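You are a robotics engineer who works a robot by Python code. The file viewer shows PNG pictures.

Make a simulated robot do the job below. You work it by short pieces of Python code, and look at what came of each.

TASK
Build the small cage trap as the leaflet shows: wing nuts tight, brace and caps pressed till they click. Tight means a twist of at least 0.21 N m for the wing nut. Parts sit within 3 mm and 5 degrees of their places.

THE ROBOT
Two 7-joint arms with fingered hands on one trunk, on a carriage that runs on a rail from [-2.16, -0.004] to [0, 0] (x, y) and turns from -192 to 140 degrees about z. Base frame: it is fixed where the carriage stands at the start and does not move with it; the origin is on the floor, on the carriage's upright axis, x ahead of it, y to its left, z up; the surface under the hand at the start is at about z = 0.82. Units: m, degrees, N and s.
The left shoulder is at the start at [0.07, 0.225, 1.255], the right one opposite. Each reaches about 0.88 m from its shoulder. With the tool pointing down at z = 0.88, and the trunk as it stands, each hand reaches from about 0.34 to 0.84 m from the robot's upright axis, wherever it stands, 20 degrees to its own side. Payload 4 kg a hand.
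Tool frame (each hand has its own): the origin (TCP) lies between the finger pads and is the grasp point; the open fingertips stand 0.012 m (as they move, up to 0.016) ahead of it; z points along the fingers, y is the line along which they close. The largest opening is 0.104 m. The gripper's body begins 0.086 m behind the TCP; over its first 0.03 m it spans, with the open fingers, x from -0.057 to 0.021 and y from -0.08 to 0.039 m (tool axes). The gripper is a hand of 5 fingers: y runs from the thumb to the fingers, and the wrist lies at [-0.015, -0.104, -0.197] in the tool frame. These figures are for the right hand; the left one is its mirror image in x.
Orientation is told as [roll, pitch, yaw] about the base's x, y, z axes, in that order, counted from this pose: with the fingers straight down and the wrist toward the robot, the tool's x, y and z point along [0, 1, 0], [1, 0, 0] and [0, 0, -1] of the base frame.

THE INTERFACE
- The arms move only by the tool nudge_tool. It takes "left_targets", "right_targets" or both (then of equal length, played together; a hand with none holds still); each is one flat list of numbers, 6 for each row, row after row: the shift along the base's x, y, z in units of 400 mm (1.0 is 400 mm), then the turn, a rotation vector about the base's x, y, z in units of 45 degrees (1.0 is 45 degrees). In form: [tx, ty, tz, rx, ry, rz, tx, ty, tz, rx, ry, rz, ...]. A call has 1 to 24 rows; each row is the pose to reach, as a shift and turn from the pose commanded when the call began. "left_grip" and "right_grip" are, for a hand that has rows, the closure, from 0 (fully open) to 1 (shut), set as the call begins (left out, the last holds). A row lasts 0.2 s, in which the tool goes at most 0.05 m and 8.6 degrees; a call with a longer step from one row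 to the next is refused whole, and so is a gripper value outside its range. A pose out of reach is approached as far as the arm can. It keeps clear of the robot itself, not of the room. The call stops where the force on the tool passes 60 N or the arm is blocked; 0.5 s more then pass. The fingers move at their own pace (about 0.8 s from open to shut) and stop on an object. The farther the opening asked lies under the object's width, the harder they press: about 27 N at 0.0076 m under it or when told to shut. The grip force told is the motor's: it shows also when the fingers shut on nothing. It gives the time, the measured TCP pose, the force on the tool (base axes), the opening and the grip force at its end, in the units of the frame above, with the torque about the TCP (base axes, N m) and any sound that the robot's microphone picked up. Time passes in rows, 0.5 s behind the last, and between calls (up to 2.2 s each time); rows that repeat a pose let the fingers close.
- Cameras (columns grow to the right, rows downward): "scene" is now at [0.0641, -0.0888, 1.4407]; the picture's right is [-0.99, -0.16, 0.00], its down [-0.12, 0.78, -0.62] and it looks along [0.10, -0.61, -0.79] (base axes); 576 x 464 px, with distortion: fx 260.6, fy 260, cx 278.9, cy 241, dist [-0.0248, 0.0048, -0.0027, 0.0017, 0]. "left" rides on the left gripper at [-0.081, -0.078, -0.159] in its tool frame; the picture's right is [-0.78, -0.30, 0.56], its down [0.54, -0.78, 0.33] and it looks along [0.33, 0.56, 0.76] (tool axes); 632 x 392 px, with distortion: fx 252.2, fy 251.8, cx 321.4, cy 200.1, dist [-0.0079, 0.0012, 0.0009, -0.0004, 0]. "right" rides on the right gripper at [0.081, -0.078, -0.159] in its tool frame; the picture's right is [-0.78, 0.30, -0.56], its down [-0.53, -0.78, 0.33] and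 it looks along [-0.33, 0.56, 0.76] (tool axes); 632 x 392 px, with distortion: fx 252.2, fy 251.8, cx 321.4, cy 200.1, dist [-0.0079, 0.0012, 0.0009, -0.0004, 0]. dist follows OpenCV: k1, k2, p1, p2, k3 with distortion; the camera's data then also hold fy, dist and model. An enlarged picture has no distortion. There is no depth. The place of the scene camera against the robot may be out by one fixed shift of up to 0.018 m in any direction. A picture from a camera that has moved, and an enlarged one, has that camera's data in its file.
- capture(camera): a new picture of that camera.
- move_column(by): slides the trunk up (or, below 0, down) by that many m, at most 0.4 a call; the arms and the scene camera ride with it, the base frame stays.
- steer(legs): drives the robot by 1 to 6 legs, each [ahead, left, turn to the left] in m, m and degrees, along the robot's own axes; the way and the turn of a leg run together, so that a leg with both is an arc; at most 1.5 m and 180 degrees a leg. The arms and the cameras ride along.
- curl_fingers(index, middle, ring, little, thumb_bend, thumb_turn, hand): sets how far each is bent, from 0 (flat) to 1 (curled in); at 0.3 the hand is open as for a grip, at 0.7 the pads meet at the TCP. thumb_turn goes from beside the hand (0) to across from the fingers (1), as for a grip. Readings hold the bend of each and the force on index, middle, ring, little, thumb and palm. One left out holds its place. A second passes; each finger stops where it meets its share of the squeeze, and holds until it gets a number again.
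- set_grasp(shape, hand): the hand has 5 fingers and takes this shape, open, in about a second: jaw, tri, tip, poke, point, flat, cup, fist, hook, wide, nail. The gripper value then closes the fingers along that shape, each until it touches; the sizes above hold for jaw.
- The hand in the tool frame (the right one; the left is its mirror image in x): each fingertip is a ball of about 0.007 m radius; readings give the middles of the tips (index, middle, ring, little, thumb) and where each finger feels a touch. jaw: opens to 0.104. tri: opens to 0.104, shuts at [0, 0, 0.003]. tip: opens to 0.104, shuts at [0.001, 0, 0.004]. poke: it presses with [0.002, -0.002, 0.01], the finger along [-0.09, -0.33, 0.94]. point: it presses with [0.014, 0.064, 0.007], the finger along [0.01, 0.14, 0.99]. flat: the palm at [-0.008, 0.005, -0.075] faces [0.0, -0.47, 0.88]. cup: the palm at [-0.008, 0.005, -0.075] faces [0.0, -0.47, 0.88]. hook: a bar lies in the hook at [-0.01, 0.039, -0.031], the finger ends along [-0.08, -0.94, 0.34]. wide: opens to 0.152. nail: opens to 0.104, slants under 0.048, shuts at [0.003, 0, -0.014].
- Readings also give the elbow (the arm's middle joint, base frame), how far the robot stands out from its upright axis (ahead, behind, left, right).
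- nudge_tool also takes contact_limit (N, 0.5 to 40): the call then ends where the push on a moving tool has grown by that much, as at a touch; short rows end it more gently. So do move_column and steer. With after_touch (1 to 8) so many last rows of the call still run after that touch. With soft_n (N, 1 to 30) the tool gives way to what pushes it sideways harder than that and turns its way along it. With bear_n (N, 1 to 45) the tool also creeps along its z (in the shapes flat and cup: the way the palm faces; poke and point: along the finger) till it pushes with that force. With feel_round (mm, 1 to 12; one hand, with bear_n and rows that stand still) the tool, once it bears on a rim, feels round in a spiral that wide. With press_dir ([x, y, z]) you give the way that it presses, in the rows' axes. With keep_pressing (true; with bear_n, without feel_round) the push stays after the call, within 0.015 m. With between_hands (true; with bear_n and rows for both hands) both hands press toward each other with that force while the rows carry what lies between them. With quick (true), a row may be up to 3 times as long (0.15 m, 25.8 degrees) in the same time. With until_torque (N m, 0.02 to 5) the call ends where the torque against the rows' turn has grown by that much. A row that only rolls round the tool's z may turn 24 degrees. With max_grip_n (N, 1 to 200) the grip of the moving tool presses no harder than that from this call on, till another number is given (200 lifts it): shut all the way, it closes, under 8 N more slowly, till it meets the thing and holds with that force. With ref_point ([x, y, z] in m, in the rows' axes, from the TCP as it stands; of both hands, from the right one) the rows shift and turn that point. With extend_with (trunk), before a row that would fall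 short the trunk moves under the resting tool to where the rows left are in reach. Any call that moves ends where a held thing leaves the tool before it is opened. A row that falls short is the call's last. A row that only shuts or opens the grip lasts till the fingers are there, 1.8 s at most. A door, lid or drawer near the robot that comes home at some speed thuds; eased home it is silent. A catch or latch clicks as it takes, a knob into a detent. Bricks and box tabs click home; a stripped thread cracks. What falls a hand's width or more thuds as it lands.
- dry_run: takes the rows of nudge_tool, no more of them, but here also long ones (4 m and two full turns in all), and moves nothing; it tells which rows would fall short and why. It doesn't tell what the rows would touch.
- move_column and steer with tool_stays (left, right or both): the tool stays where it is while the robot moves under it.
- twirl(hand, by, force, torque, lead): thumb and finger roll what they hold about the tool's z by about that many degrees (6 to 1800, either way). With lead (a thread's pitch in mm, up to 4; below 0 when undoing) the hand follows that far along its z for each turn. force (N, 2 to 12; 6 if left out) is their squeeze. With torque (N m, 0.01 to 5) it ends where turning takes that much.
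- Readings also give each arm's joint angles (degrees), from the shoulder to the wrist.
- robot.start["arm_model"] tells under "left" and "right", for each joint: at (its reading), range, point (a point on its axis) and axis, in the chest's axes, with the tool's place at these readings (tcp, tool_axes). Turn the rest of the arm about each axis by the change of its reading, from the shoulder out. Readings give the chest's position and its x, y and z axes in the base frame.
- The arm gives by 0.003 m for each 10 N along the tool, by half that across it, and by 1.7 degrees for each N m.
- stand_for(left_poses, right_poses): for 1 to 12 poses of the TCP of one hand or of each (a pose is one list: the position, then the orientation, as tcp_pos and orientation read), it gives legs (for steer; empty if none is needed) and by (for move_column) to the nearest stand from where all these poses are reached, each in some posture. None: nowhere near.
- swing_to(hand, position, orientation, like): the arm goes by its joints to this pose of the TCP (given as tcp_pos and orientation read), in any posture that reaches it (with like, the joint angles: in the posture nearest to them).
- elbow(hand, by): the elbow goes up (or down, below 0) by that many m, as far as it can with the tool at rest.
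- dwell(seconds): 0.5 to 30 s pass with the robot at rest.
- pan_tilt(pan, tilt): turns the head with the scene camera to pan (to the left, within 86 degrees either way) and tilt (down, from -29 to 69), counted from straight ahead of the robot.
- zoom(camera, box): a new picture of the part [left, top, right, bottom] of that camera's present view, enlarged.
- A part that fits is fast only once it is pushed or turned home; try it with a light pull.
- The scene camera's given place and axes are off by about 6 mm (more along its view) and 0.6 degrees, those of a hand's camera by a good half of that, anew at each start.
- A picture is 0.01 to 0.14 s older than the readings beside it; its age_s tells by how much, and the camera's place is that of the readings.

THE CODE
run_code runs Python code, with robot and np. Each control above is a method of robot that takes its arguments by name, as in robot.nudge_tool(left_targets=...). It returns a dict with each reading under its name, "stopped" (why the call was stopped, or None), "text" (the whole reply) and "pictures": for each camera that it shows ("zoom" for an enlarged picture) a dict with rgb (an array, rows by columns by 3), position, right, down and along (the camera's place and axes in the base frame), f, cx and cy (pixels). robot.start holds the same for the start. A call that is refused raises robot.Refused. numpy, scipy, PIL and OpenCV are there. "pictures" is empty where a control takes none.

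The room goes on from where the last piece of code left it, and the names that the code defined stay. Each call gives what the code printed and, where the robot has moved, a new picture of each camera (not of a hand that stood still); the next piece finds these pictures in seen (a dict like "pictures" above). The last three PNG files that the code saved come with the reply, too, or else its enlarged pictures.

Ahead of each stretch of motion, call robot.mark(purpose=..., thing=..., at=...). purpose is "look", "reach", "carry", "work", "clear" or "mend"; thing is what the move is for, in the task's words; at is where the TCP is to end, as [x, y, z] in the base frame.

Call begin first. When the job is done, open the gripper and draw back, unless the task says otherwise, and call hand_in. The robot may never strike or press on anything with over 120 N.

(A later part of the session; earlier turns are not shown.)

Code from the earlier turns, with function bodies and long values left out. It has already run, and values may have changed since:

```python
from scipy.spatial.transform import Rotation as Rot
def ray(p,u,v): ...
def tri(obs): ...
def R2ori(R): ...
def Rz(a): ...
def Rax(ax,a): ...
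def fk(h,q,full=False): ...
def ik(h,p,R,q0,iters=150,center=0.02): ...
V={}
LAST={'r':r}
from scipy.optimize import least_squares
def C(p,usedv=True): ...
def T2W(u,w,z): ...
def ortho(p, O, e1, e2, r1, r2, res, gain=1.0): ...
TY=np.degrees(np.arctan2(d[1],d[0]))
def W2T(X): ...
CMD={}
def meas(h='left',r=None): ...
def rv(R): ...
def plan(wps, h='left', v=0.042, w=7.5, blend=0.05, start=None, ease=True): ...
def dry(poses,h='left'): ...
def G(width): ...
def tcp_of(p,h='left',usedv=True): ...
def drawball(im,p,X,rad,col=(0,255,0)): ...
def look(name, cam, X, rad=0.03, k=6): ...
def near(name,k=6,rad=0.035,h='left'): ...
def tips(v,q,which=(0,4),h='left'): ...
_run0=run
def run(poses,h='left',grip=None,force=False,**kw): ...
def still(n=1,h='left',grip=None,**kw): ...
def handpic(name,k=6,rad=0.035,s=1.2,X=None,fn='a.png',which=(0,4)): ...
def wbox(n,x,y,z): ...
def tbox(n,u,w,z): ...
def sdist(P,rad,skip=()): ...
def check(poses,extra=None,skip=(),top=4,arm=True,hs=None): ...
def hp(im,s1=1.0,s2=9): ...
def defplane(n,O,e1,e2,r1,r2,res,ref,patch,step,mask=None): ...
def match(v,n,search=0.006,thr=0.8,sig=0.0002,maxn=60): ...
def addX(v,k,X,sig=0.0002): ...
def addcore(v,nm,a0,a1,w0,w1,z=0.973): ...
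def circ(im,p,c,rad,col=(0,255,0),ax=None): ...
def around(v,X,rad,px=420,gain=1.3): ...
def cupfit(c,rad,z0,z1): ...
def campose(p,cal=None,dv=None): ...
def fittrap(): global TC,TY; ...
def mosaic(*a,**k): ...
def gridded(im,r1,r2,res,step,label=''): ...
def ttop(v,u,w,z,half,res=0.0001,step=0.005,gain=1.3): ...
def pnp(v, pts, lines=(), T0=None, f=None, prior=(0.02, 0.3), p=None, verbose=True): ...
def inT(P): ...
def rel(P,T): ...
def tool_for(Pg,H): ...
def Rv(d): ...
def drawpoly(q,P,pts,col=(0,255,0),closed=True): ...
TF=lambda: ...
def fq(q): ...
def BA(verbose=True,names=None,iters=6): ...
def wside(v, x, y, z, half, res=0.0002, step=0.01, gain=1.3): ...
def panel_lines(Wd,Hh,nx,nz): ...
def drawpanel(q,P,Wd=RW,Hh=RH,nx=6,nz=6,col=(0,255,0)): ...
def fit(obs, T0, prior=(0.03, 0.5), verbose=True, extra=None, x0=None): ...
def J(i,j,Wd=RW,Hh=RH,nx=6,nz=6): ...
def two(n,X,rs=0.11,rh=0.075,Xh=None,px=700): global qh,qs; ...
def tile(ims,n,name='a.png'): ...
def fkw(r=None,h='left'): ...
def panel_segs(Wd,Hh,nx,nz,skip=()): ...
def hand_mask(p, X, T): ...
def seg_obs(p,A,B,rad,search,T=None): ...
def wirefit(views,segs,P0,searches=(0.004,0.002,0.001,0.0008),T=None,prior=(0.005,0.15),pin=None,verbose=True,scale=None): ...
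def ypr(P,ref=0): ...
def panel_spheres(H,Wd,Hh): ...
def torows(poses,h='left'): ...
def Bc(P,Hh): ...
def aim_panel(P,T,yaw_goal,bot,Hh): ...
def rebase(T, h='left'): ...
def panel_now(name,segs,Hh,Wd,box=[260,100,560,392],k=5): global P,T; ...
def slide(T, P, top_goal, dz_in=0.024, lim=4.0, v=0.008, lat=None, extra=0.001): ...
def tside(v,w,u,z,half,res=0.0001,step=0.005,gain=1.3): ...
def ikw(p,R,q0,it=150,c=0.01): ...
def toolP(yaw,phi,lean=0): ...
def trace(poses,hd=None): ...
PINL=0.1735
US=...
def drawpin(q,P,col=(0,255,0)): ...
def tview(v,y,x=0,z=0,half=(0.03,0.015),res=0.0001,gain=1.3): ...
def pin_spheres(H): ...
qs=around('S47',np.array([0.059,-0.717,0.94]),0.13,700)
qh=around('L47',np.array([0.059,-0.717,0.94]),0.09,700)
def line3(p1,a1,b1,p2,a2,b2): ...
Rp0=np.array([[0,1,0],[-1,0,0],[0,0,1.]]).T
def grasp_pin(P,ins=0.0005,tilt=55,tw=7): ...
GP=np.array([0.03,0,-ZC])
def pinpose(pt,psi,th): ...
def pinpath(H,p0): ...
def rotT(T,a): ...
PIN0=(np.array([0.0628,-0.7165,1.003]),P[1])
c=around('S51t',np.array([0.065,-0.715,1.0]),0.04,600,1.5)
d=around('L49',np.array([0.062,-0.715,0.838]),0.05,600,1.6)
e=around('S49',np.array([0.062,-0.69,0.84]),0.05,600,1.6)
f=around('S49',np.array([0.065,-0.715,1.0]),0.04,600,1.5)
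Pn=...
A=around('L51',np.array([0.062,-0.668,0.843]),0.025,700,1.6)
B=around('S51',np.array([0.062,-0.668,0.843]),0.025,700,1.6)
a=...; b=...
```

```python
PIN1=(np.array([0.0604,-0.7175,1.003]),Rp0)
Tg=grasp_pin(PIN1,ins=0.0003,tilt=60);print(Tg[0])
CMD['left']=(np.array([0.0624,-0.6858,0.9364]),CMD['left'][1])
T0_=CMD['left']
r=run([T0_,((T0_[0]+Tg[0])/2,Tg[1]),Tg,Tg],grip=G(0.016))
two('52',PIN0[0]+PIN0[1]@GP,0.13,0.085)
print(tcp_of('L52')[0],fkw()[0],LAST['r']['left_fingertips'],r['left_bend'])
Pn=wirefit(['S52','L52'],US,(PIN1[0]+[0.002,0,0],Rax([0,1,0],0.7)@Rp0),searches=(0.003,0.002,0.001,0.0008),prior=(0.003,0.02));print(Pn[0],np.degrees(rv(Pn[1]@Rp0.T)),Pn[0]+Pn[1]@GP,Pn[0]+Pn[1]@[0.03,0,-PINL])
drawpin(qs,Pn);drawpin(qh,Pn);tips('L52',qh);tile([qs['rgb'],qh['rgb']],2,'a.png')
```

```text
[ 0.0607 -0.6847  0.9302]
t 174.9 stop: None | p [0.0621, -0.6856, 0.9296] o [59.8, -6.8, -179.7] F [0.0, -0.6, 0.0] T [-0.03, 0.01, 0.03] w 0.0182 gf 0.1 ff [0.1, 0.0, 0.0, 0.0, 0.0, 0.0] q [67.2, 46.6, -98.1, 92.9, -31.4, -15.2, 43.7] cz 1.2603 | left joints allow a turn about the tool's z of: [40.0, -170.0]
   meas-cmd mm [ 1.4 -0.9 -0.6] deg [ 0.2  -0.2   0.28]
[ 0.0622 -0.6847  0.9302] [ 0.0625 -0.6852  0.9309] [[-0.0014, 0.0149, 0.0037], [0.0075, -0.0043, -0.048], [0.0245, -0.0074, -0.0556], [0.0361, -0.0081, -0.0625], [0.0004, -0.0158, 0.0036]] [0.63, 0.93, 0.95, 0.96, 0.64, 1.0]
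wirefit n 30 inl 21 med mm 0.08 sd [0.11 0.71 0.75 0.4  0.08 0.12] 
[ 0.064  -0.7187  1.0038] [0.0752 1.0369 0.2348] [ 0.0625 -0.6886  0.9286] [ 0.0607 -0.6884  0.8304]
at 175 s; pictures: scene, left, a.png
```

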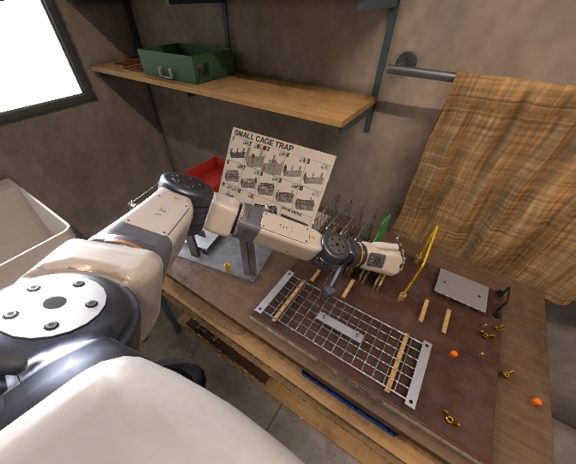

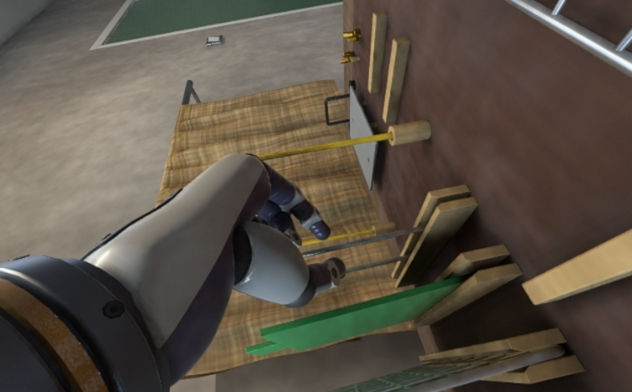

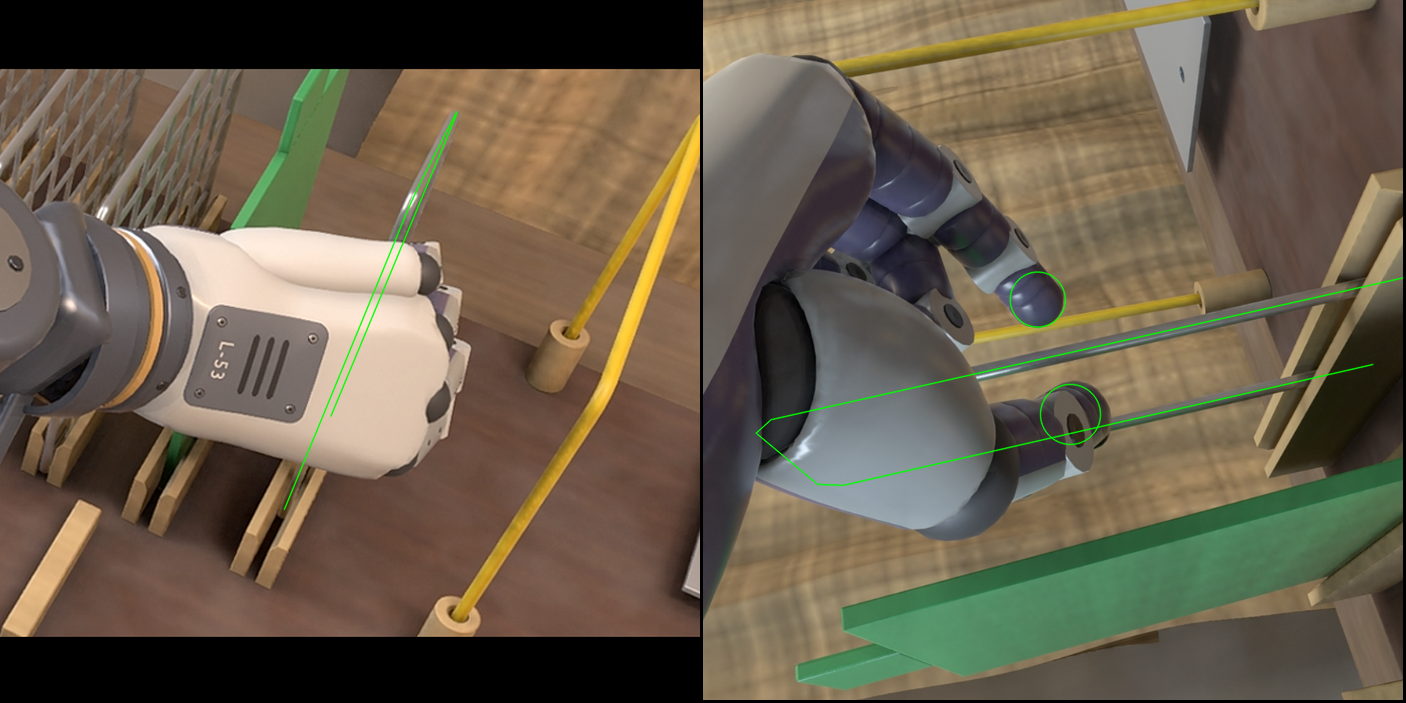

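```python
look('S52t','scene',[0.065,-0.715,1.0],0.04,6);look('S52b','scene',[0.062,-0.69,0.84],0.03,6)
ims=[]
for k,X in(('S49',[0.063,-0.743,1.001]),('S52t',[0.063,-0.743,1.001]),('S49',[0.063,-0.689,1.001]),('S52t',[0.063,-0.689,1.001]),('S49',[0.061,-0.686,0.83]),('S52b',[0.061,-0.686,0.83])):
    ims.append(gridded(ortho(C(k),[0,0,X[2]],[-1,0,0],[0,1,0],(-X[0]-.012,-X[0]+.012),(X[1]-.016,X[1]+.016),0.00006,1.6),(-X[0]-.012,-X[0]+.012),(X[1]-.016,X[1]+.016),0.00006,0.004,k))
tile(ims,4,'a.png')
print(C('S49')['position'],C('S52t')['position'],C('S49')['along'],C('S52t')['along'])
```

```text
[ 0.0418 -0.1257  1.4507] [ 0.0419 -0.1256  1.4503] [ 0.4047 -0.5946 -0.6947] [ 0.4047 -0.5947 -0.6947]
at 175 s; pictures: a.png
```

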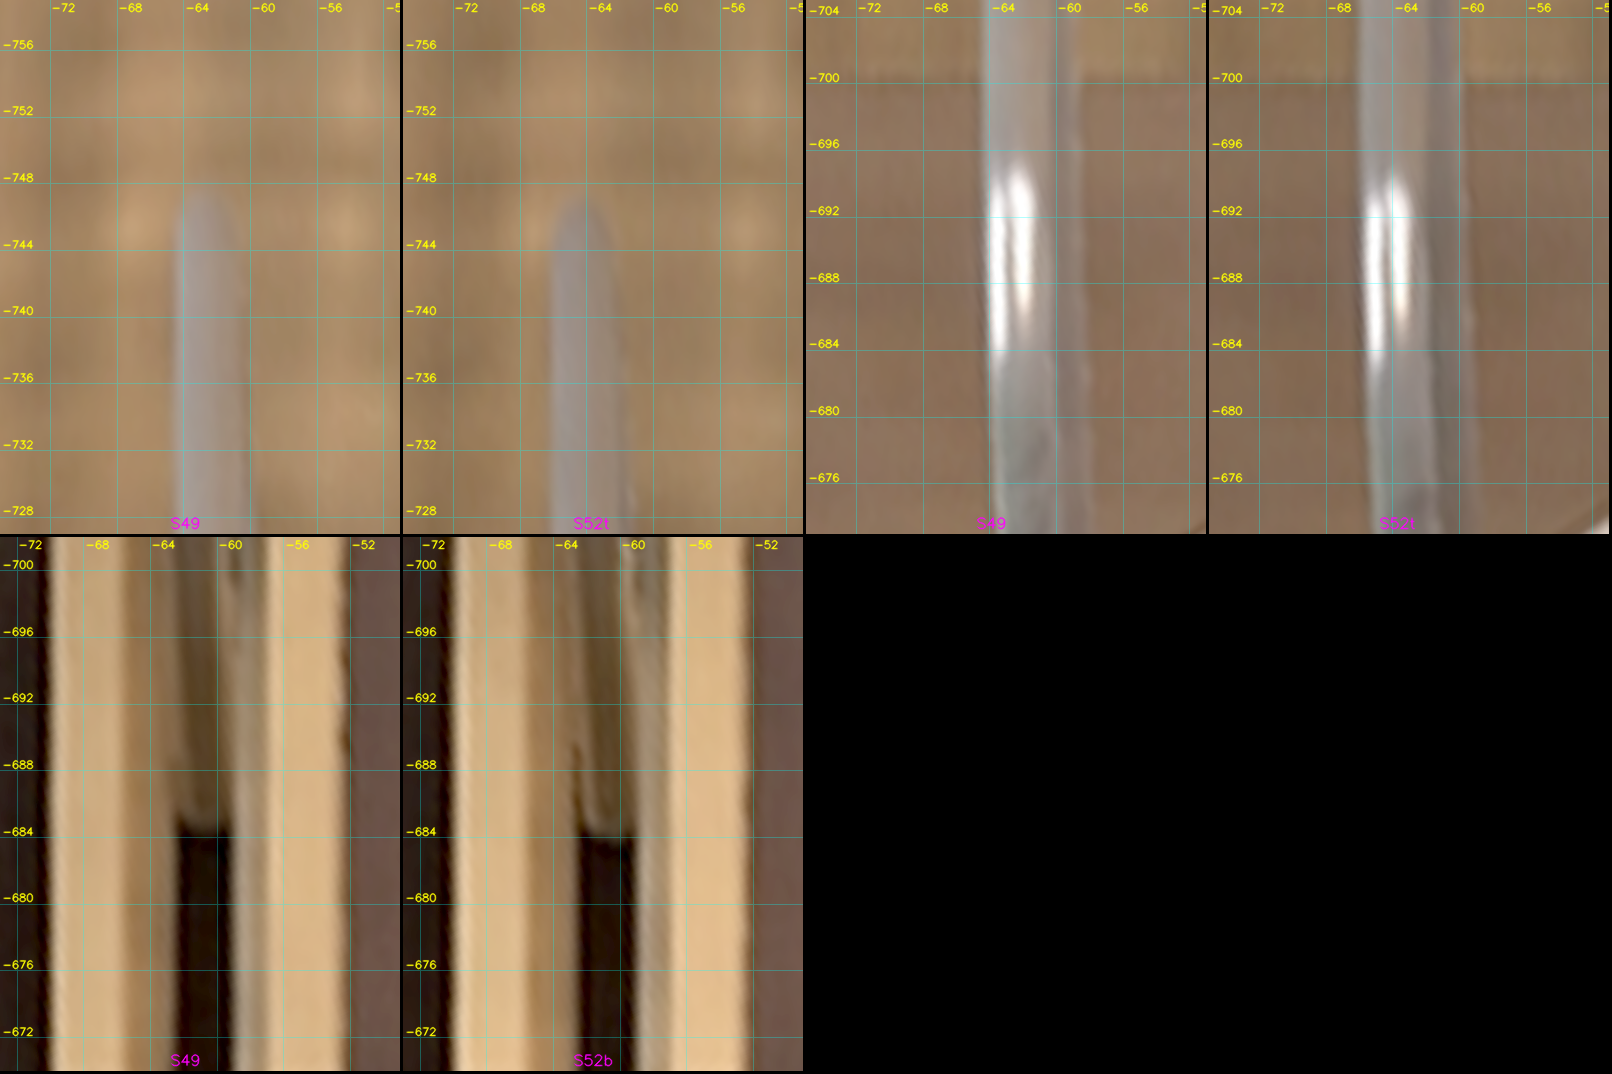

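```python
CMD['left']=(np.array([0.0623,-0.6852,0.9302]),CMD['left'][1])
Tc=(np.array([0.0596,-0.6845,0.9302]),Tg[1])
r=run([Tc]*5,grip=1,max_grip_n=6)
print(r['left_fingertips'],r['left_bend'])
def pinlook(n):
    look('S%st'%n,'scene',[0.065,-0.715,1.0],0.04,6);look('S%sb'%n,'scene',[0.062,-0.69,0.84],0.03,6);ims=[]
    for k,X in(('S52t',[0.063,-0.743,1.001]),('S%st'%n,[0.063,-0.743,1.001]),('S%st'%n,[0.063,-0.689,1.001]),('S%sb'%n,[0.061,-0.686,0.83])):
        ims.append(gridded(ortho(C(k),[0,0,X[2]],[-1,0,0],[0,1,0],(-X[0]-.012,-X[0]+.012),(X[1]-.016,X[1]+.016),0.00006,1.6),(-X[0]-.012,-X[0]+.012),(X[1]-.016,X[1]+.016),0.00006,0.004,k))
    tile(ims,4,'a.png')
pinlook('53');q=handpic('L53',rad=0.03,s=1.0,fn='b.png');print(fkw()[0])
```

```text
t 176.4 stop: None | p [0.0598, -0.683, 0.9283] o [59.8, -6.8, -179.7] F [-0.6, 0.0, 0.4] T [0.01, -0.04, 0.01] w 0.0003 gf 6.2 ff [5.4, 0.0, 0.0, 0.0, 5.8, 0.0] q [67.1, 46.4, -98.3, 93.1, -31.2, -15.7, 43.5] cz 1.2603 | left joints allow a turn about the tool's z of: [40.0, -170.0]
   meas-cmd mm [ 0.2  1.5 -1.9] deg [ 0.2  -0.2   0.28]
[[-0.0013, 0.0072, 0.0037], [0.0079, -0.0042, -0.0537], [0.0247, -0.0067, -0.0601], [0.0356, -0.0068, -0.067], [0.0003, -0.0076, 0.004]] [0.69, 0.97, 0.98, 1.0, 0.71, 1.0]
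L53 [ 0.0597 -0.6833  0.929 ]
[ 0.0607 -0.6833  0.9291]
at 176 s; pictures: scene, left, a.png, b.png
```

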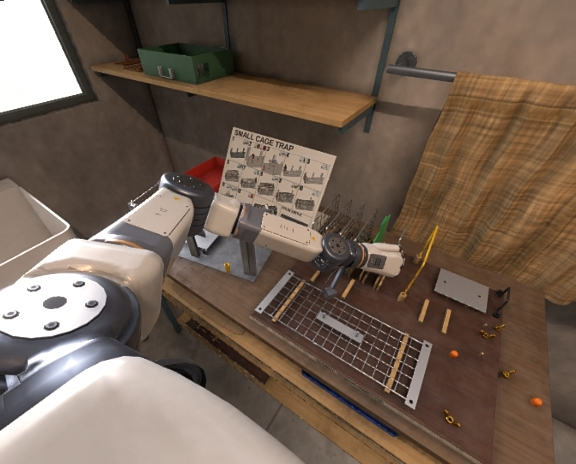

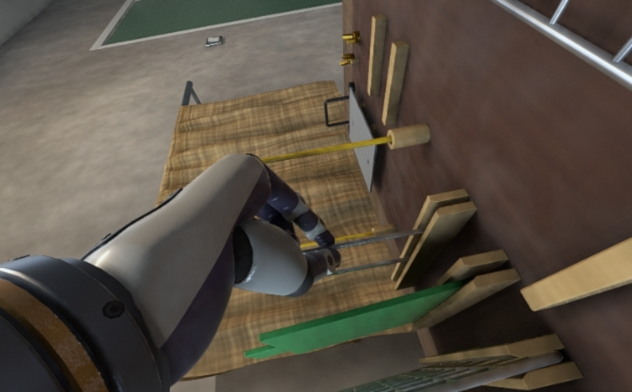

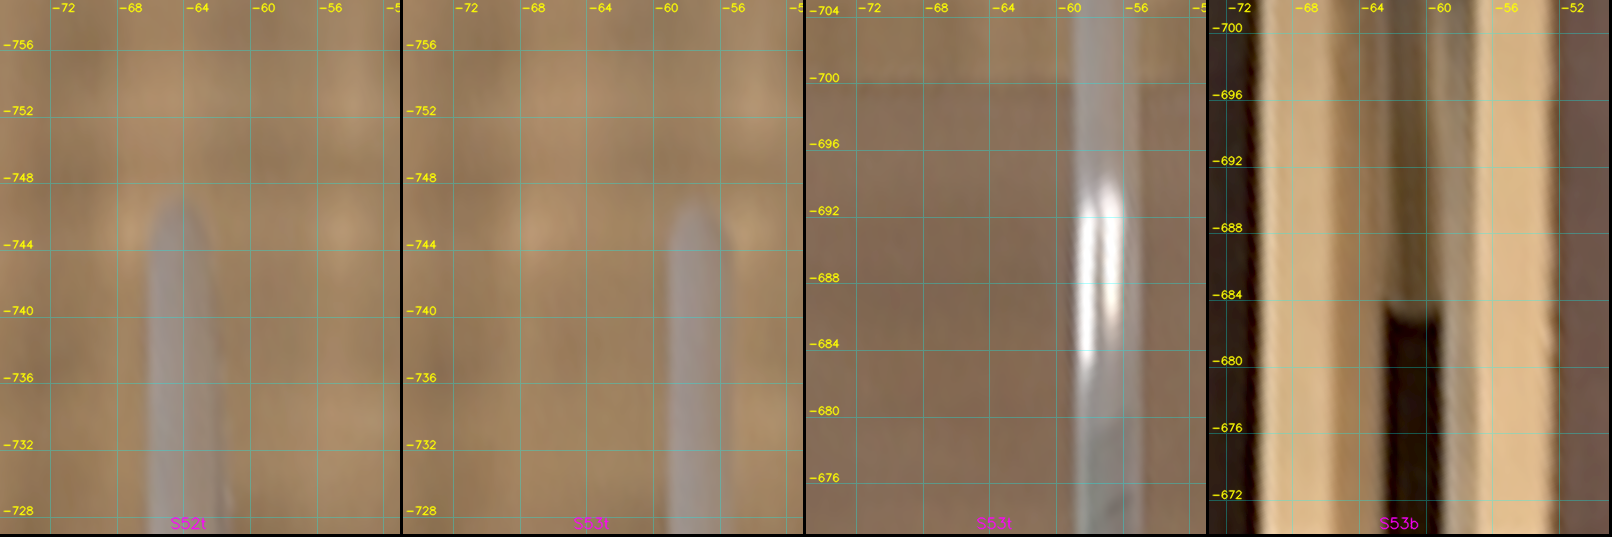

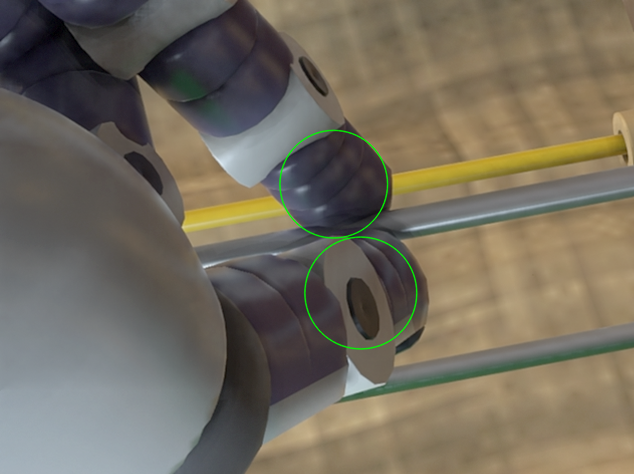

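```python
CMD['left']=(np.array([0.060,-0.6833,0.929]),CMD['left'][1])
pt0=np.array([0.0604,-0.6862,0.9265])
H=rel(pinpose(pt0-[0.0009,0,0],0,0),CMD['left'])
ps=[]
for th,ex in((0,0.004),(3,0.005),(9,0.005),(16,0.005),(23,0.005),(30,0.005),(37,0.007),(42,0.010),(45,0.012)):
    need=0.06*np.sin(np.radians(th))+0.0985*np.cos(np.radians(th))-0.0985
    ps.append(tool_for(pinpose(pt0+[0,0,need+ex],0,th),H))
check(ps,extra=pin_spheres(H),top=5)
robot.mark(purpose='carry',thing='U pin',at=[float(x) for x in T2W(0.2235,0.095,0.925)])
r=run(ps)
print(r['left_fingertips'],r['left_bend'])
T=CMD['left'];Pe=(T[0]+T[1]@H[0],T[1]@H[1])
two('54',Pe[0]+Pe[1]@[0,0,-0.085],0.13,0.11)
drawpin(qs,Pe);drawpin(qh,Pe);tips('L54',qh);tile([qs['rgb'],qh['rgb']],2,'a.png')
```

```text
clear mm: [(-0.3, 'door', 'tmcp', 6), (2.3, 'tray', 'part', 0), (10.3, 'table', 'part', 0), (24.8, 'brace', 'ipip', 7), (31.2, 'doortab', 'tip_', 8)] | rows 9 ik err 0.0000 q_end [ 105.   26. -144.   72.    3.   26.   76.]
t 178.8 stop: None | p [0.06, -0.6857, 0.9552] o [14.5, -4.9, -175.0] F [-0.6, -0.5, -1.3] T [-0.03, 0.01, -0.01] w 0.0001 gf 6.6 ff [5.6, 0.0, 0.0, 0.1, 5.6, 0.0] q [105.5, 25.2, -145.6, 72.1, 7.3, 25.9, 73.9] cz 1.2633 | left joints allow a turn about the tool's z of: [350.0, -210.0]
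   meas-cmd mm [-0.9  0.2 -0.7] deg [ 0.29 -0.02  0.01]
[[-0.0013, 0.0072, 0.0037], [0.008, -0.0013, -0.0595], [0.025, -0.0059, -0.0646], [0.0375, -0.0054, -0.0712], [0.0003, -0.0076, 0.004]] [0.69, 1.0, 1.0, 1.0, 0.7, 1.0]
at 179 s; pictures: scene, left, a.png
```

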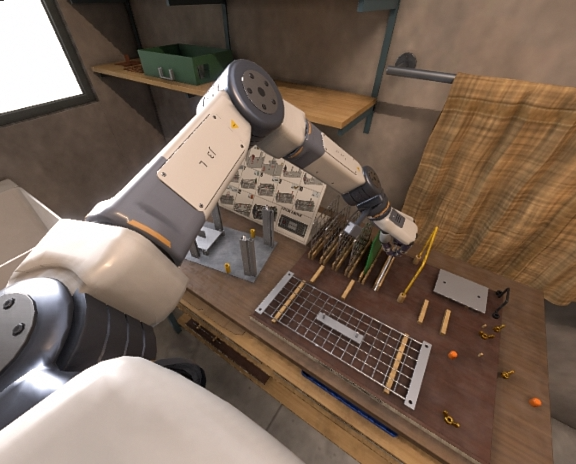

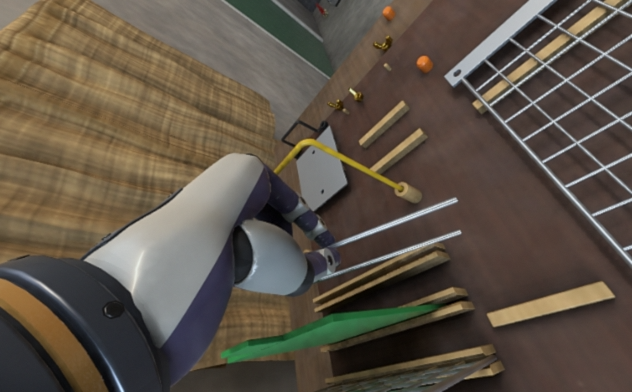

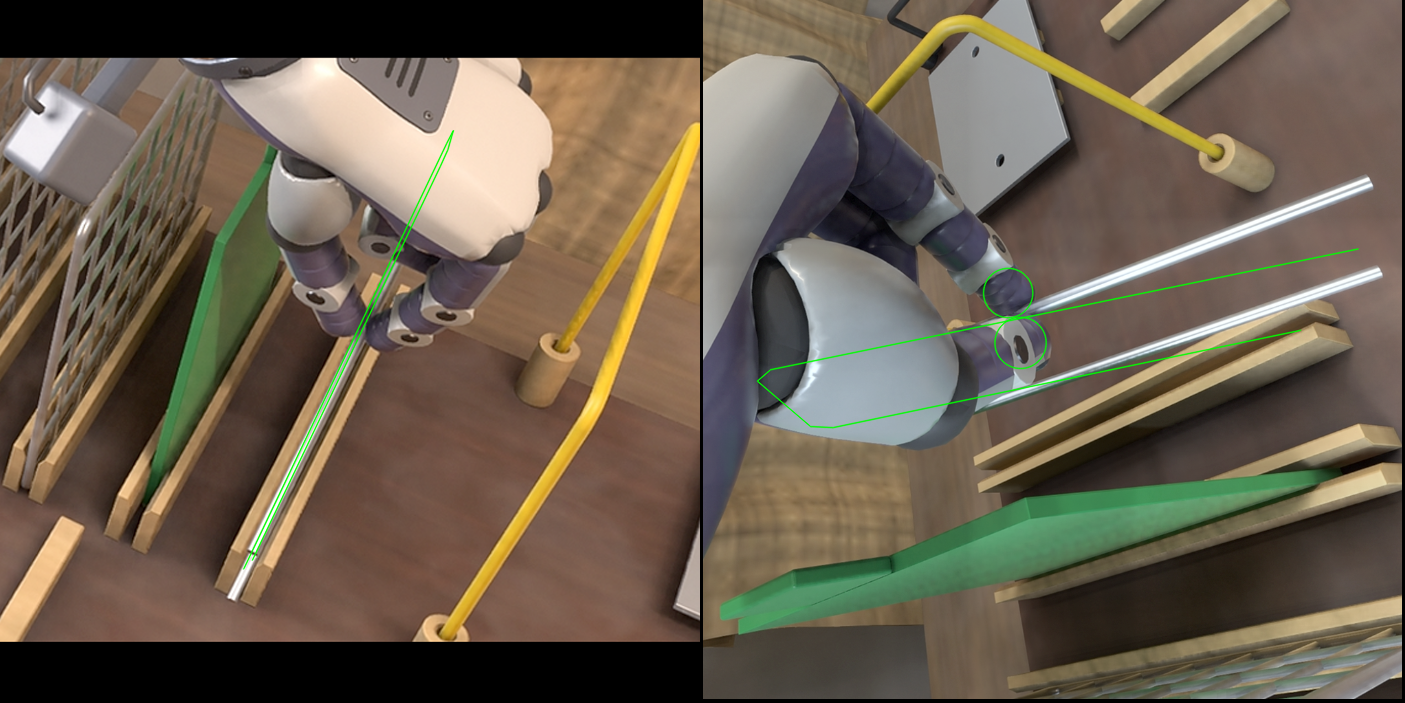

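```python
PT=np.array([0.060,-0.6867,0.9515])
def pin_pts(qs,qh,up_s,lo_s,up_h,lo_h,P0):
    obs=[]
    a=np.array([0.03,0,-PINL]);b=np.array([-0.03,0,-PINL])
    return fit([(qs,[(a,up_s),(b,lo_s)],[]),(qh,[(a,up_h),(b,lo_h)],[])],P0,prior=(0.01,0.3))
print(tri([(qs,232,600),(qh,1370-703,183)]),tri([(qs,251,552),(qh,1381-703,272)]))
Pn=wirefit(['S54','L54'],US,pinpose(PT,0,70),searches=(0.006,0.003,0.002,0.001,0.0008));print(Pn[0],np.degrees(rv(Pn[1]@Rp0.T)),Pn[0]+Pn[1]@GP)
X=PT
qs=around('S54',X,0.13,700);qh=around('L54',X,0.12,700);drawpin(qs,Pn);drawpin(qh,Pn);tile([qs['rgb'],qh['rgb']],2,'a.png')
```

```text
(array([ 0.0547, -0.5993,  0.8917]), [0.0059, 0.0059]) (array([ 0.0651, -0.6169,  0.8868]), [0.0061, 0.0061])
wirefit n 41 inl 35 med mm 0.05 sd [0.14 4.62 2.   0.28 0.09 0.06] 
[ 0.0567 -0.7688  0.9465] [67.3379 -1.0313  1.1342] [ 0.0562 -0.6877  0.9451]
at 179 s; pictures: a.png
```

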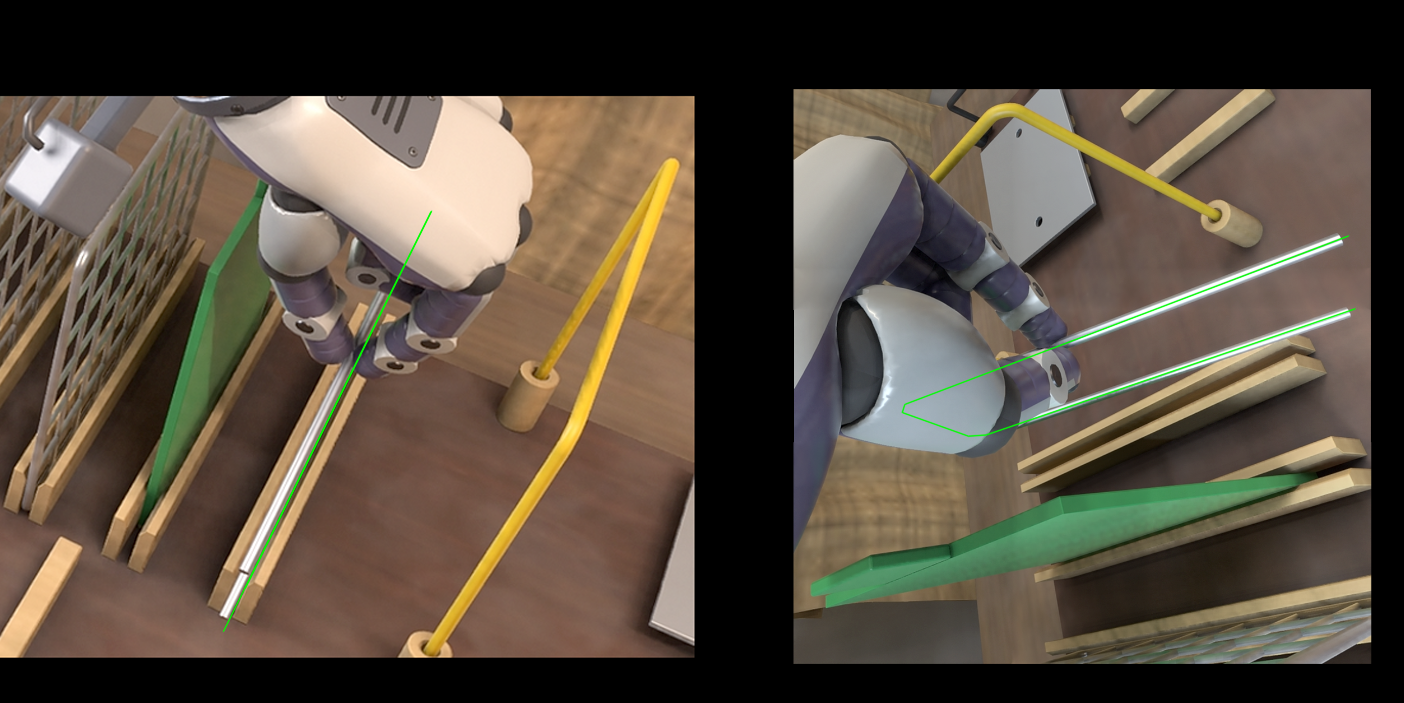

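```python
def ballmid(v):
    t,R=tcp_of(v);f=np.array(V[v]['rd']['left_fingertips']);return t+R@((f[0]+f[4])/2)
def pinfit(vh,P0,pts=(),views=(),searches=(0.005,0.003,0.0015,0.001),sg=0.0008,zmin=0.09):
    pin=ballmid(vh);P=P0;segs=[s for s in US[:22] if -s[0][2]>zmin]
    Pp=[(np.array(m,float),*ray(p,*px)) for p,m,px in pts]
    for se in searches:
        L=[]
        for v in (vh,)+tuple(views):
            p=C(v)
            for a,b,rad in segs:
                ob=seg_obs(p,P[0]+P[1]@a,P[0]+P[1]@b,rad,se,None)
                if ob and ob[2]>0.02:L.append(np.r_[a,b,ob[0],(ob[1]-ob[0])/np.linalg.norm(ob[1]-ob[0])])
        L=np.array(L);a,b,o,d=L[:,:3],L[:,3:6],L[:,6:9],L[:,9:12]
        def pose(x):return P0[0]+x[:3],Rot.from_rotvec(x[3:6]).as_matrix()@P0[1]
        def raw(x):
            t,R=pose(x);n=np.cross((b-a)@R.T,d);n/=np.linalg.norm(n,axis=1)[:,None];return ((t+a@R.T-o)*n).sum(1)
        def rest(x):
            t,R=pose(x);g=R.T@(pin-t)-GP
            return np.r_[g/[sg,sg,0.003],np.concatenate([np.cross(t+R@m-o_,d_) for m,o_,d_ in Pp]+[[]])/0.0004,x[3:]/0.3]
        x=np.r_[P[0]-P0[0],rv(P[1]@P0[1].T)]
        for it in range(5):
            e=raw(x);w_=1/(1+(e/(se*(0.6 if it<2 else 0.25)))**2)
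            s_=least_squares(lambda x:np.r_[raw(x)*w_/0.0003,rest(x)],x);x=s_.x
        P=pose(x)
    e=raw(x);cv=np.linalg.inv(s_.jac.T@s_.jac)
    print('n',len(e),'inl',(np.abs(e)<0.0003).sum(),'pinch off mm',np.round((P[1].T@(pin-P[0])-GP)*1000,1),'pts mm',np.round(rest(x)[3:-3]*0.4,1),'sd deg',np.round(np.degrees(np.sqrt(np.diag(cv))[3:]),2))
    return P
UP=np.array([0.03,0,-PINL]);LOW=np.array([-0.03,0,-PINL])
Pn=pinfit('L54',pinpose(PT,0,68),[(qs,UP,(244,571)),(qs,LOW,(224,616)),(qh,UP,(1340-703,239)),(qh,LOW,(1349-703,312))])
print(np.degrees(rv(Pn[1]@Rp0.T)),Pn[0]+Pn[1]@GP,Pn[1][:,2],Pn[1][:,0])
qs=around('S54',X,0.13,700);qh=around('L54',X,0.12,700);drawpin(qs,Pn);drawpin(qh,Pn);tile([qs['rgb'],qh['rgb']],2,'a.png')
```

```text
n 10 inl 10 pinch off mm [ 0.7 -0.5 -1.8] pts mm [-0.1  0.2 -0.2  0.1  0.2 -0.2 -0.3 -0.   0.1  0.3 -0.4  0. ] sd deg [0.32 0.2  0.24]
[67.0066 -0.5162  0.7696] [ 0.0594 -0.6884  0.9527] [-0.0001 -0.9206  0.3906] [-0.0153  0.3906  0.9205]
at 179 s; pictures: a.png
```

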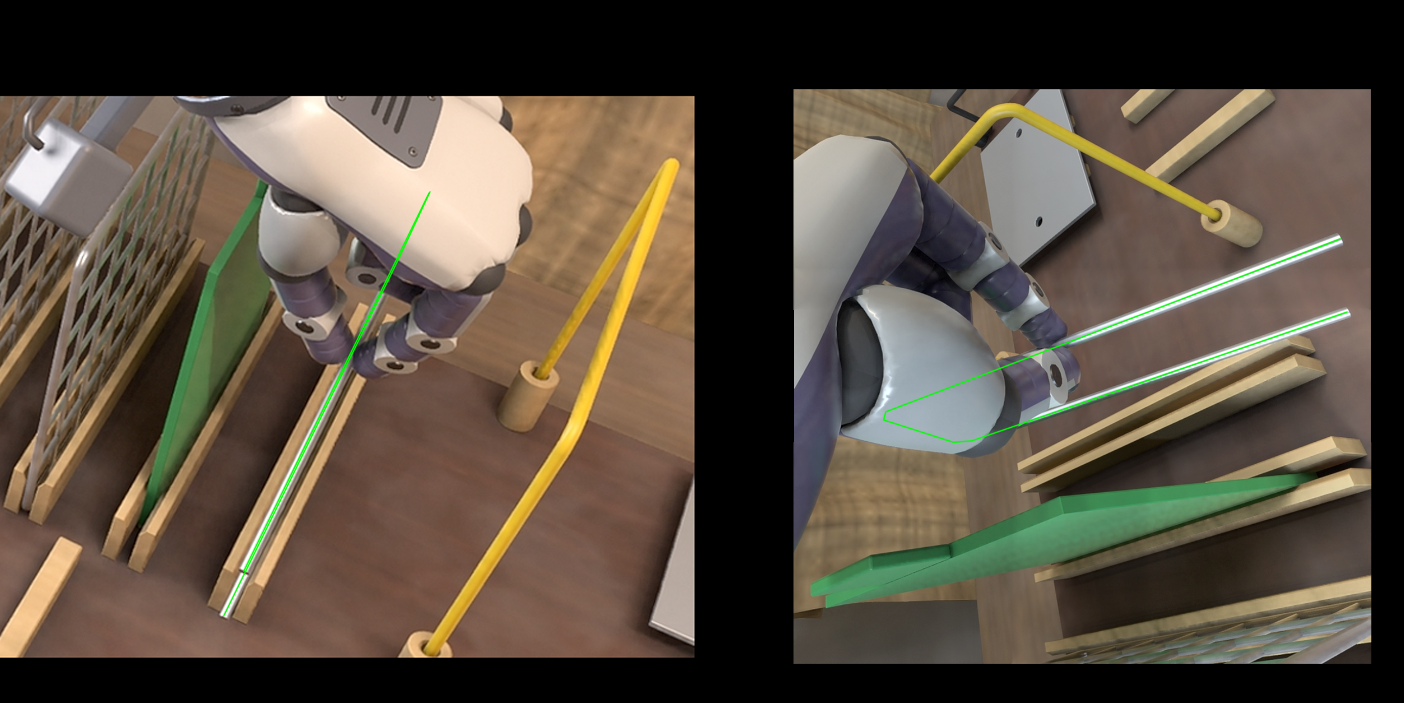

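```python
T=tcp_of('L54');H=rel(Pn,T)
CMD['left']=((T[0]+meas()[0]+fkw()[0])/3,CMD['left'][1])
p0=Pn[0]+Pn[1]@GP
key=[(p0+[-0.006,0.005,0.05],0,72),((0.065,-0.65,1.085),8,86),((0.2,-0.57,1.12),55,90),((0.42,-0.47,1.12),110,90),((0.64,-0.35,1.11),165,90),(T2W(0.2235,0.205,1.03),180+TY,90),(T2W(0.2235,0.195,0.923),180+TY,90)]
W=[tool_for(pinpose(*k),H) for k in key]
ps=plan(W,v=0.038,w=7)
check(ps,extra=pin_spheres(H),top=7)
print(dry(W+[tool_for(pinpose(T2W(0.2235,0.095,0.923),180+TY,90),H)]).split('\n')[0]);print(R2ori(W[-1][1]),W[-1][0])
```

```text
clear mm: [(13.9, 'door', 'tip_', 0), (17.1, 'postRN', 'part', 34), (22.4, 'studRN', 'part', 30), (24.8, 'rearpanel', 'part', 34), (27.6, 'doortab', 'part', 4), (28.9, 'brace', 'ipip', 0), (41.0, 'table', 'part', 34)] | rows 35 ik err 0.0529 q_end [ 19. 110. -78.  87.  60. -41. 134.]
left hand would fall short: row 3, 4, 5, 6, 7, 8 (row 3: joint 6, 7 at its end (1 is at the shoulder); short by 0.018 m and 5.0 degrees; another posture of the arm reaches the last pose; with extend_with the robot looks for a place from which the rows are in reach)
[-8.3603 -3.3126 18.4733] [ 0.7857 -0.2847  0.9274]
at 179 s; pictures: scene
```

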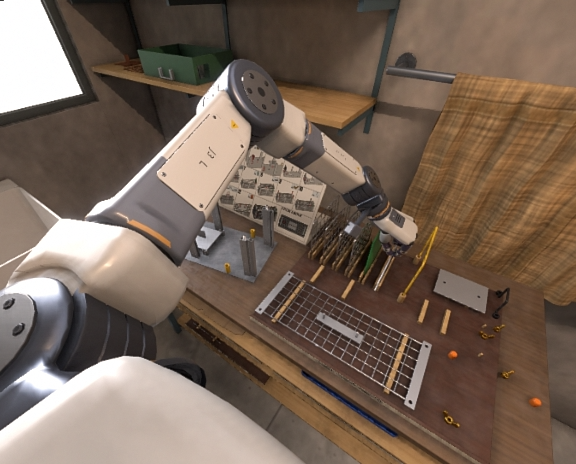

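```python
for j in robot.start['arm_model']['left']['joints'] if 'joints' in robot.start['arm_model']['left'] else []:print(j)
print(robot.start['arm_model']['left'] if 'joints' not in robot.start['arm_model']['left'] else '')
def tr(key):
    W=[tool_for(pinpose(*k),H) for k in key];print(dry(W).split('\n')[0][:170]);return W
end=[(T2W(0.2235,0.205,1.03),180+TY,90),(T2W(0.2235,0.195,0.923),180+TY,90),(T2W(0.2235,0.095,0.923),180+TY,90)]
k0=[(p0+[-0.006,0.005,0.05],0,72)]
for mid in ([((0.065,-0.65,1.085),8,86),((0.2,-0.60,1.10),30,90),((0.42,-0.54,1.10),70,90),((0.64,-0.42,1.10),140,90)],
            [((0.065,-0.65,1.085),20,80),((0.2,-0.62,1.10),80,90),((0.42,-0.56,1.10),130,90),((0.64,-0.42,1.10),170,90)],
            [((0.065,-0.65,1.06),20,80),((0.10,-0.58,1.04),70,90),((0.3,-0.52,1.08),115,90),((0.64,-0.42,1.10),170,90)],
            [((0.065,-0.65,1.06),0,80),((0.2,-0.55,1.06),5,90),((0.42,-0.47,1.10),40,90),((0.64,-0.38,1.10),120,90)]):
    tr(k0+mid+end)
```

```text
{'at': [93.57, 13.32, -73.65, 83.96, 56.92, -93.24, 64.99], 'range': [[-66.0, 170.0], [-23.0, 147.0], [-147.0, 147.0], [2.0, 144.0], [-164.0, 164.0], [-115.0, 115.0], [-172.0, 172.0]], 'point': [[0.07, 0.155, 0.0], [0.07, 0.225, 0.0], [0.169, 0.2485, 0.0062], [0.4042, 0.2846, 0.0265], [0.4543, 0.1986, 0.0578], [0.5205, 0.0018, 0.1229], [0.5536, 0.0018, 0.079]], 'axis': [[0.0, -1.0, 0.0], [-0.0623, 0.0, 0.9981], [-0.9712, -0.2303, -0.0606], [0.1245, -0.2738, -0.9537], [-0.3042, 0.9043, -0.2994], [-0.7234, -0.4238, -0.545], [-0.6015, -0.0005, 0.7988]], 'slides': [False, False, False, False, False, False, False], 'tcp': [0.6249, -0.0132, -0.0744], 'tool_axes': [[-0.0012, 1.0, -0.0003], [1.0, 0.0012, -0.0003], [-0.0003, -0.0003, -1.0]]}
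left hand would fall short: row 4, 5, 6, 7, 8 (row 4: joint 3, 7 at its end (1 is at the shoulder); short by 0.086 m and 16.0 degrees; another posture of the arm reaches 
left hand would fall short: row 3, 4, 5, 6, 7, 8 (row 3: joint 5, 7 at its end (1 is at the shoulder); short by 0.024 m and 13.0 degrees; another posture of the arm reach
left hand would fall short: row 3, 4, 5, 6, 7, 8 (row 3: joint 5, 7 at its end (1 is at the shoulder); short by 0.015 m and 10.0 degrees; another posture of the arm reach
every row is in reach
at 179 s; pictures: scene
```

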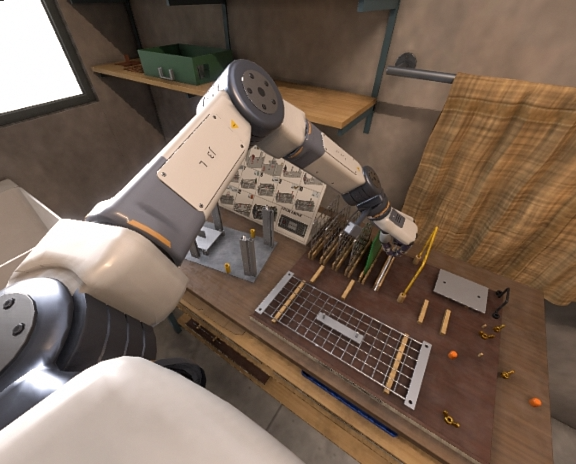

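```python
def simq(poses,center=0.004):
    r=LAST['r'];q=np.array(r['left_joint angles']);Q=np.array(r['chest axes']).T;c=np.array(r['chest position']);out=[]
    for p,R in poses:
        q,ep,er=ik('left',Q.T@(p-c),Q.T@R,q,iters=40,center=center);out.append(np.r_[q,ep*1000])
    return np.round(np.array(out))
for mid in ([((0.065,-0.64,1.07),0,82),((0.2,-0.53,1.07),5,90),((0.42,-0.44,1.10),45,90),((0.64,-0.36,1.10),125,90)],
            [((0.065,-0.64,1.07),0,82),((0.2,-0.53,1.07),15,90),((0.42,-0.44,1.10),65,90),((0.64,-0.36,1.10),135,90)],
            [((0.065,-0.64,1.07),0,82),((0.2,-0.50,1.07),0,90),((0.42,-0.42,1.10),30,90),((0.64,-0.36,1.10),110,90)],
            [((0.065,-0.64,1.07),0,82),((0.14,-0.48,1.07),5,90),((0.42,-0.42,1.10),75,90),((0.64,-0.36,1.10),145,90)]):
    W=tr(k0+mid+end);ps=plan(W,v=0.038,w=7);print(simq(ps)[::4])
    idx=np.unique(np.round(np.linspace(1,len(ps)-1,24)).astype(int));print('  dense:',dry([ps[i] for i in idx]).split('\n')[0][:150])
```

```text
every row is in reach
[[ 107.   26. -144.   72.    1.   28.   81.    0.]
 [ 121.   36. -143.   83.  -12.   45.  105.    0.]
 [ 130.   65. -141.  101.  -37.   52.  123.    0.]
 [ 132.  100. -123.  109.  -66.   70.  149.    0.]
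 [ 120.  116. -102.  111.  -77.   72.  163.    0.]
 [  52.  130.  -72.  113.  -55.   31.  168.    0.]
 [  23.  140.  -72.  112.  -25.    8.  166.    0.]
 [   6.  141.  -74.  110.    9.   -5.  160.    0.]
 [ -11.  138.  -72.  103.   47.  -10.  154.    0.]
 [ -27.  124.  -62.   90.   70.  -18.  150.    0.]
 [ -33.  109.  -33.   70.   81.  -38.  124.    0.]]
  dense: every row is in reach
every row is in reach
[[ 107.   26. -144.   72.    1.   28.   81.    0.]
 [ 122.   36. -143.   84.  -13.   43.  107.    0.]
 [ 132.   69. -141.  106.  -46.   46.  138.    0.]
 [ 131.  102. -121.  117.  -77.   64.  168.    0.]
 [  46.  125.  -62.  119.  -57.   31.  168.    0.]
 [  24.  140.  -65.  119.  -31.    9.  165.    0.]
 [  10.  144.  -70.  115.   -0.   -2.  159.    0.]
 [  -3.  141.  -72.  109.   32.  -10.  154.    0.]
 [ -27.  137.  -70.   97.   76.   -7.  145.    0.]
 [ -28.  114.  -47.   78.   78.  -30.  134.    0.]]
  dense: every row is in reach
every row is in reach
[[ 107.   26. -144.   72.    1.   28.   81.    0.]
 [ 121.   35. -142.   83.  -12.   45.  104.    0.]
 [ 129.   62. -141.  102.  -34.   53.  117.    0.]
 [ 131.   96. -125.  108.  -58.   73.  135.    0.]
 [ 121.  113. -104.  106.  -67.   80.  144.    0.]
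 [ 110.  122.  -94.  106.  -75.   71.  160.    0.]
 [  58.  131.  -77.  106.  -57.   34.  169.    0.]
 [  23.  138.  -77.  107.  -21.    6.  166.    0.]
 [   3.  138.  -76.  106.   15.   -7.  160.    0.]
 [ -19.  137.  -71.   99.   57.   -8.  154.    0.]
 [ -30.  119.  -55.   85.   72.  -23.  145.    0.]]
  dense: every row is in reach
every row is in reach
[[ 107.   26. -144.   72.    1.   28.   81.    0.]
 [ 122.   35. -143.   85.  -12.   42.  106.    0.]
 [ 132.   63. -142.  114.  -43.   42.  136.    0.]
 [ 132.   96. -127.  124.  -75.   58.  169.    0.]
 [  41.  122.  -55.  126.  -59.   30.  169.    0.]
 [  25.  139.  -60.  125.  -37.   10.  166.    0.]
 [  15.  145.  -65.  123.   40.   -3.  110.    0.]
 [  12.  143.  -67.  116.   57.  -15.  114.    0.]
 [  15.  133.  -72.  105.   66.  -32.  120.    0.]
 [  15.  115.  -75.   90.   64.  -40.  131.    0.]
 [  17.   97.  -58.   70.   63.  -54.  117.    0.]]
  dense: every row is in reach
at 179 s; pictures: scene
```

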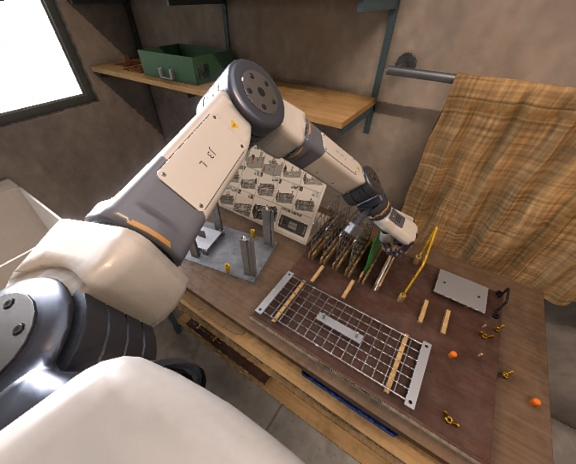

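```python
YE=180+TY-360
end=[(T2W(0.2235,0.205,1.03),YE,90),(T2W(0.2235,0.195,0.923),YE,90)]
for mid in ([((0.065,-0.64,1.08),-5,86),((0.2,-0.52,1.11),-45,90),((0.42,-0.42,1.11),-100,90),((0.64,-0.34,1.10),-150,90)],):
    W=tr(k0+mid+end+[(T2W(0.2235,0.095,0.923),YE,90)]);ps=plan(W[:-1],v=0.038,w=7);print(simq(ps)[::3])
    idx=np.unique(np.round(np.linspace(1,len(ps)-1,24)).astype(int));print('  dense:',dry([ps[i] for i in idx]).split('\n')[0][:150])
    check(ps,extra=pin_spheres(H),top=7)
```

```text
left hand would fall short: row 4, 5, 6, 7, 8 (row 4: joint 3, 6 at its end (1 is at the shoulder); short by 0.018 m and 4.0 degrees; another posture of the arm reaches t
[[ 107.   26. -144.   72.    1.   28.   81.    0.]
 [ 115.   28. -140.   70.   -8.   53.   99.    0.]
 [ 115.   38. -131.   74.  -21.   74.   93.    0.]
 [ 115.   47. -123.   80.  -32.   92.   84.    0.]
 [ 114.   56. -120.   85.  -43.  107.   68.    0.]
 [ 130.   60. -138.   93.  -51.  113.   44.    0.]
 [ 136.   69. -145.  101.  -71.  113.   23.   43.]
 [ 136.   81. -145.   97.  -99.  113.  -12.   89.]
 [  45.  113.  -56.  110. -110.  101.  -42.    0.]
 [  44.  122.  -73.  102. -115.   71.  -58.    0.]
 [  43.  115.  -88.   91. -121.   51.  -58.    0.]]
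  dense: left hand would fall short: row 13, 14, 15, 16, 17, 18, 19, 20, 21, 22, 23, 24 (row 13: joint 3, 6 at its end (1 is at the shoulder); short by 0.02 m 
clear mm: [(13.9, 'door', 'tip_', 0), (17.1, 'postRN', 'part', 32), (20.8, 'studRN', 'part', 28), (24.8, 'rearpanel', 'part', 32), (28.9, 'brace', 'ipip', 0), (32.4, 'doortab', 'tip_', 0), (41.0, 'table', 'part', 32)] | rows 33 ik err 0.0981 q_end [  41.  110.  -91.   87. -124.   48.  -52.]
at 179 s; pictures: scene
```

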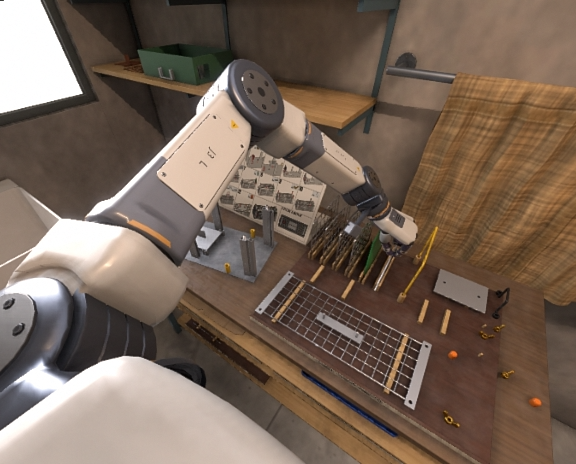

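```python
YE=180+TY
end=[(T2W(0.2235,0.205,1.03),YE,90),(T2W(0.2235,0.192,0.923),YE,90)]
mid=[((0.065,-0.64,1.07),0,82),((0.2,-0.53,1.08),5,90),((0.42,-0.44,1.11),45,90),((0.64,-0.36,1.11),125,90)]
W=[tool_for(pinpose(*k),H) for k in k0+mid+end]
ps=plan(W,v=0.036,w=6.5);check(ps,extra=pin_spheres(H),top=6)
idx=np.unique(np.round(np.linspace(1,len(ps)-1,24)).astype(int));t=dry([ps[i] for i in idx]);print(t.split('\n')[0])
assert t.startswith('every')
r=_run0(ps[:24])
print(r['left_fingertips'],r['left_elbow'],r['text'][-200:])
if not r['stopped']:
    t=dry(ps[24:]);print(t.split('\n')[0])
    if t.startswith('every'):r=_run0(ps[24:]);print(r['left_fingertips'],r['left_elbow'])
```

```text
clear mm: [(13.3, 'door', 'tip_', 0), (14.1, 'postRN', 'part', 41), (21.8, 'rearpanel', 'part', 41), (24.1, 'studRN', 'part', 37), (28.4, 'brace', 'ipip', 0), (29.0, 'doortab', 'part', 4)] | rows 42 ik err 0.0000 q_end [-22. 117. -60.  87.  66. -25. 148.]
every row is in reach
t 184.5 stop: None | p [0.5649, -0.3892, 1.1146] o [-8.4, -3.5, -75.2] F [-0.3, -1.1, -0.3] T [0.02, 0.01, 0.01] w 0.0001 gf 6.1 ff [5.3, 0.1, 0.0, 0.0, 5.4, 0.0] q [43.1, 134.1, -69.0, 112.2, -50.5, 25.1, 172.1] cz 1.2595 | left joints allow a turn about the tool's z of: [120.0, -20.0]
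   meas-cmd mm [-0.2 -2.6  0.2] deg [-0.19 -0.01  0.22]
[[-0.0013, 0.0072, 0.0037], [0.008, -0.0013, -0.0595], [0.025, -0.0059, -0.0646], [0.0375, -0.0054, -0.0712], [-0.0007, -0.0084, 0.0034]] [0.4863, 0.0155, 1.4278] 3]
stands out: [0.433, 0.228, 0.685, 2.377]
chest position: [-0.001, -0.0003, 1.2595]
chest axes: [[-0.1278, -0.9918, 0.0], [0.9918, -0.1278, 0.0001], [-0.0001, 0.0, 1.0]]
head pan, tilt: [41.9, 44.0]
every row is in reach
t 188.7 stop: None | p [0.784, -0.2893, 0.9251] o [-8.1, -3.1, 18.4] F [-0.8, 0.4, -1.0] T [0.0, 0.02, 0.0] w 0.0001 gf 5.8 ff [5.5, 0.1, 0.0, 0.0, 5.6, 0.1] q [-34.9, 120.6, -55.9, 86.6, 67.4, -18.3, 154.5] cz 1.2609 | left joints allow a turn about the tool's z of: [0.0, 0.0]
   meas-cmd mm [-2.4 -1.6 -2.3] deg [ 0.18  0.28 -0.06]
[[-0.0013, 0.0072, 0.0037], [0.008, -0.0013, -0.0595], [0.025, -0.0059, -0.0646], [0.0375, -0.0054, -0.0712], [0.001, -0.0065, 0.0036]] [0.499, -0.2341, 1.3848]
at 189 s; pictures: scene, left
```

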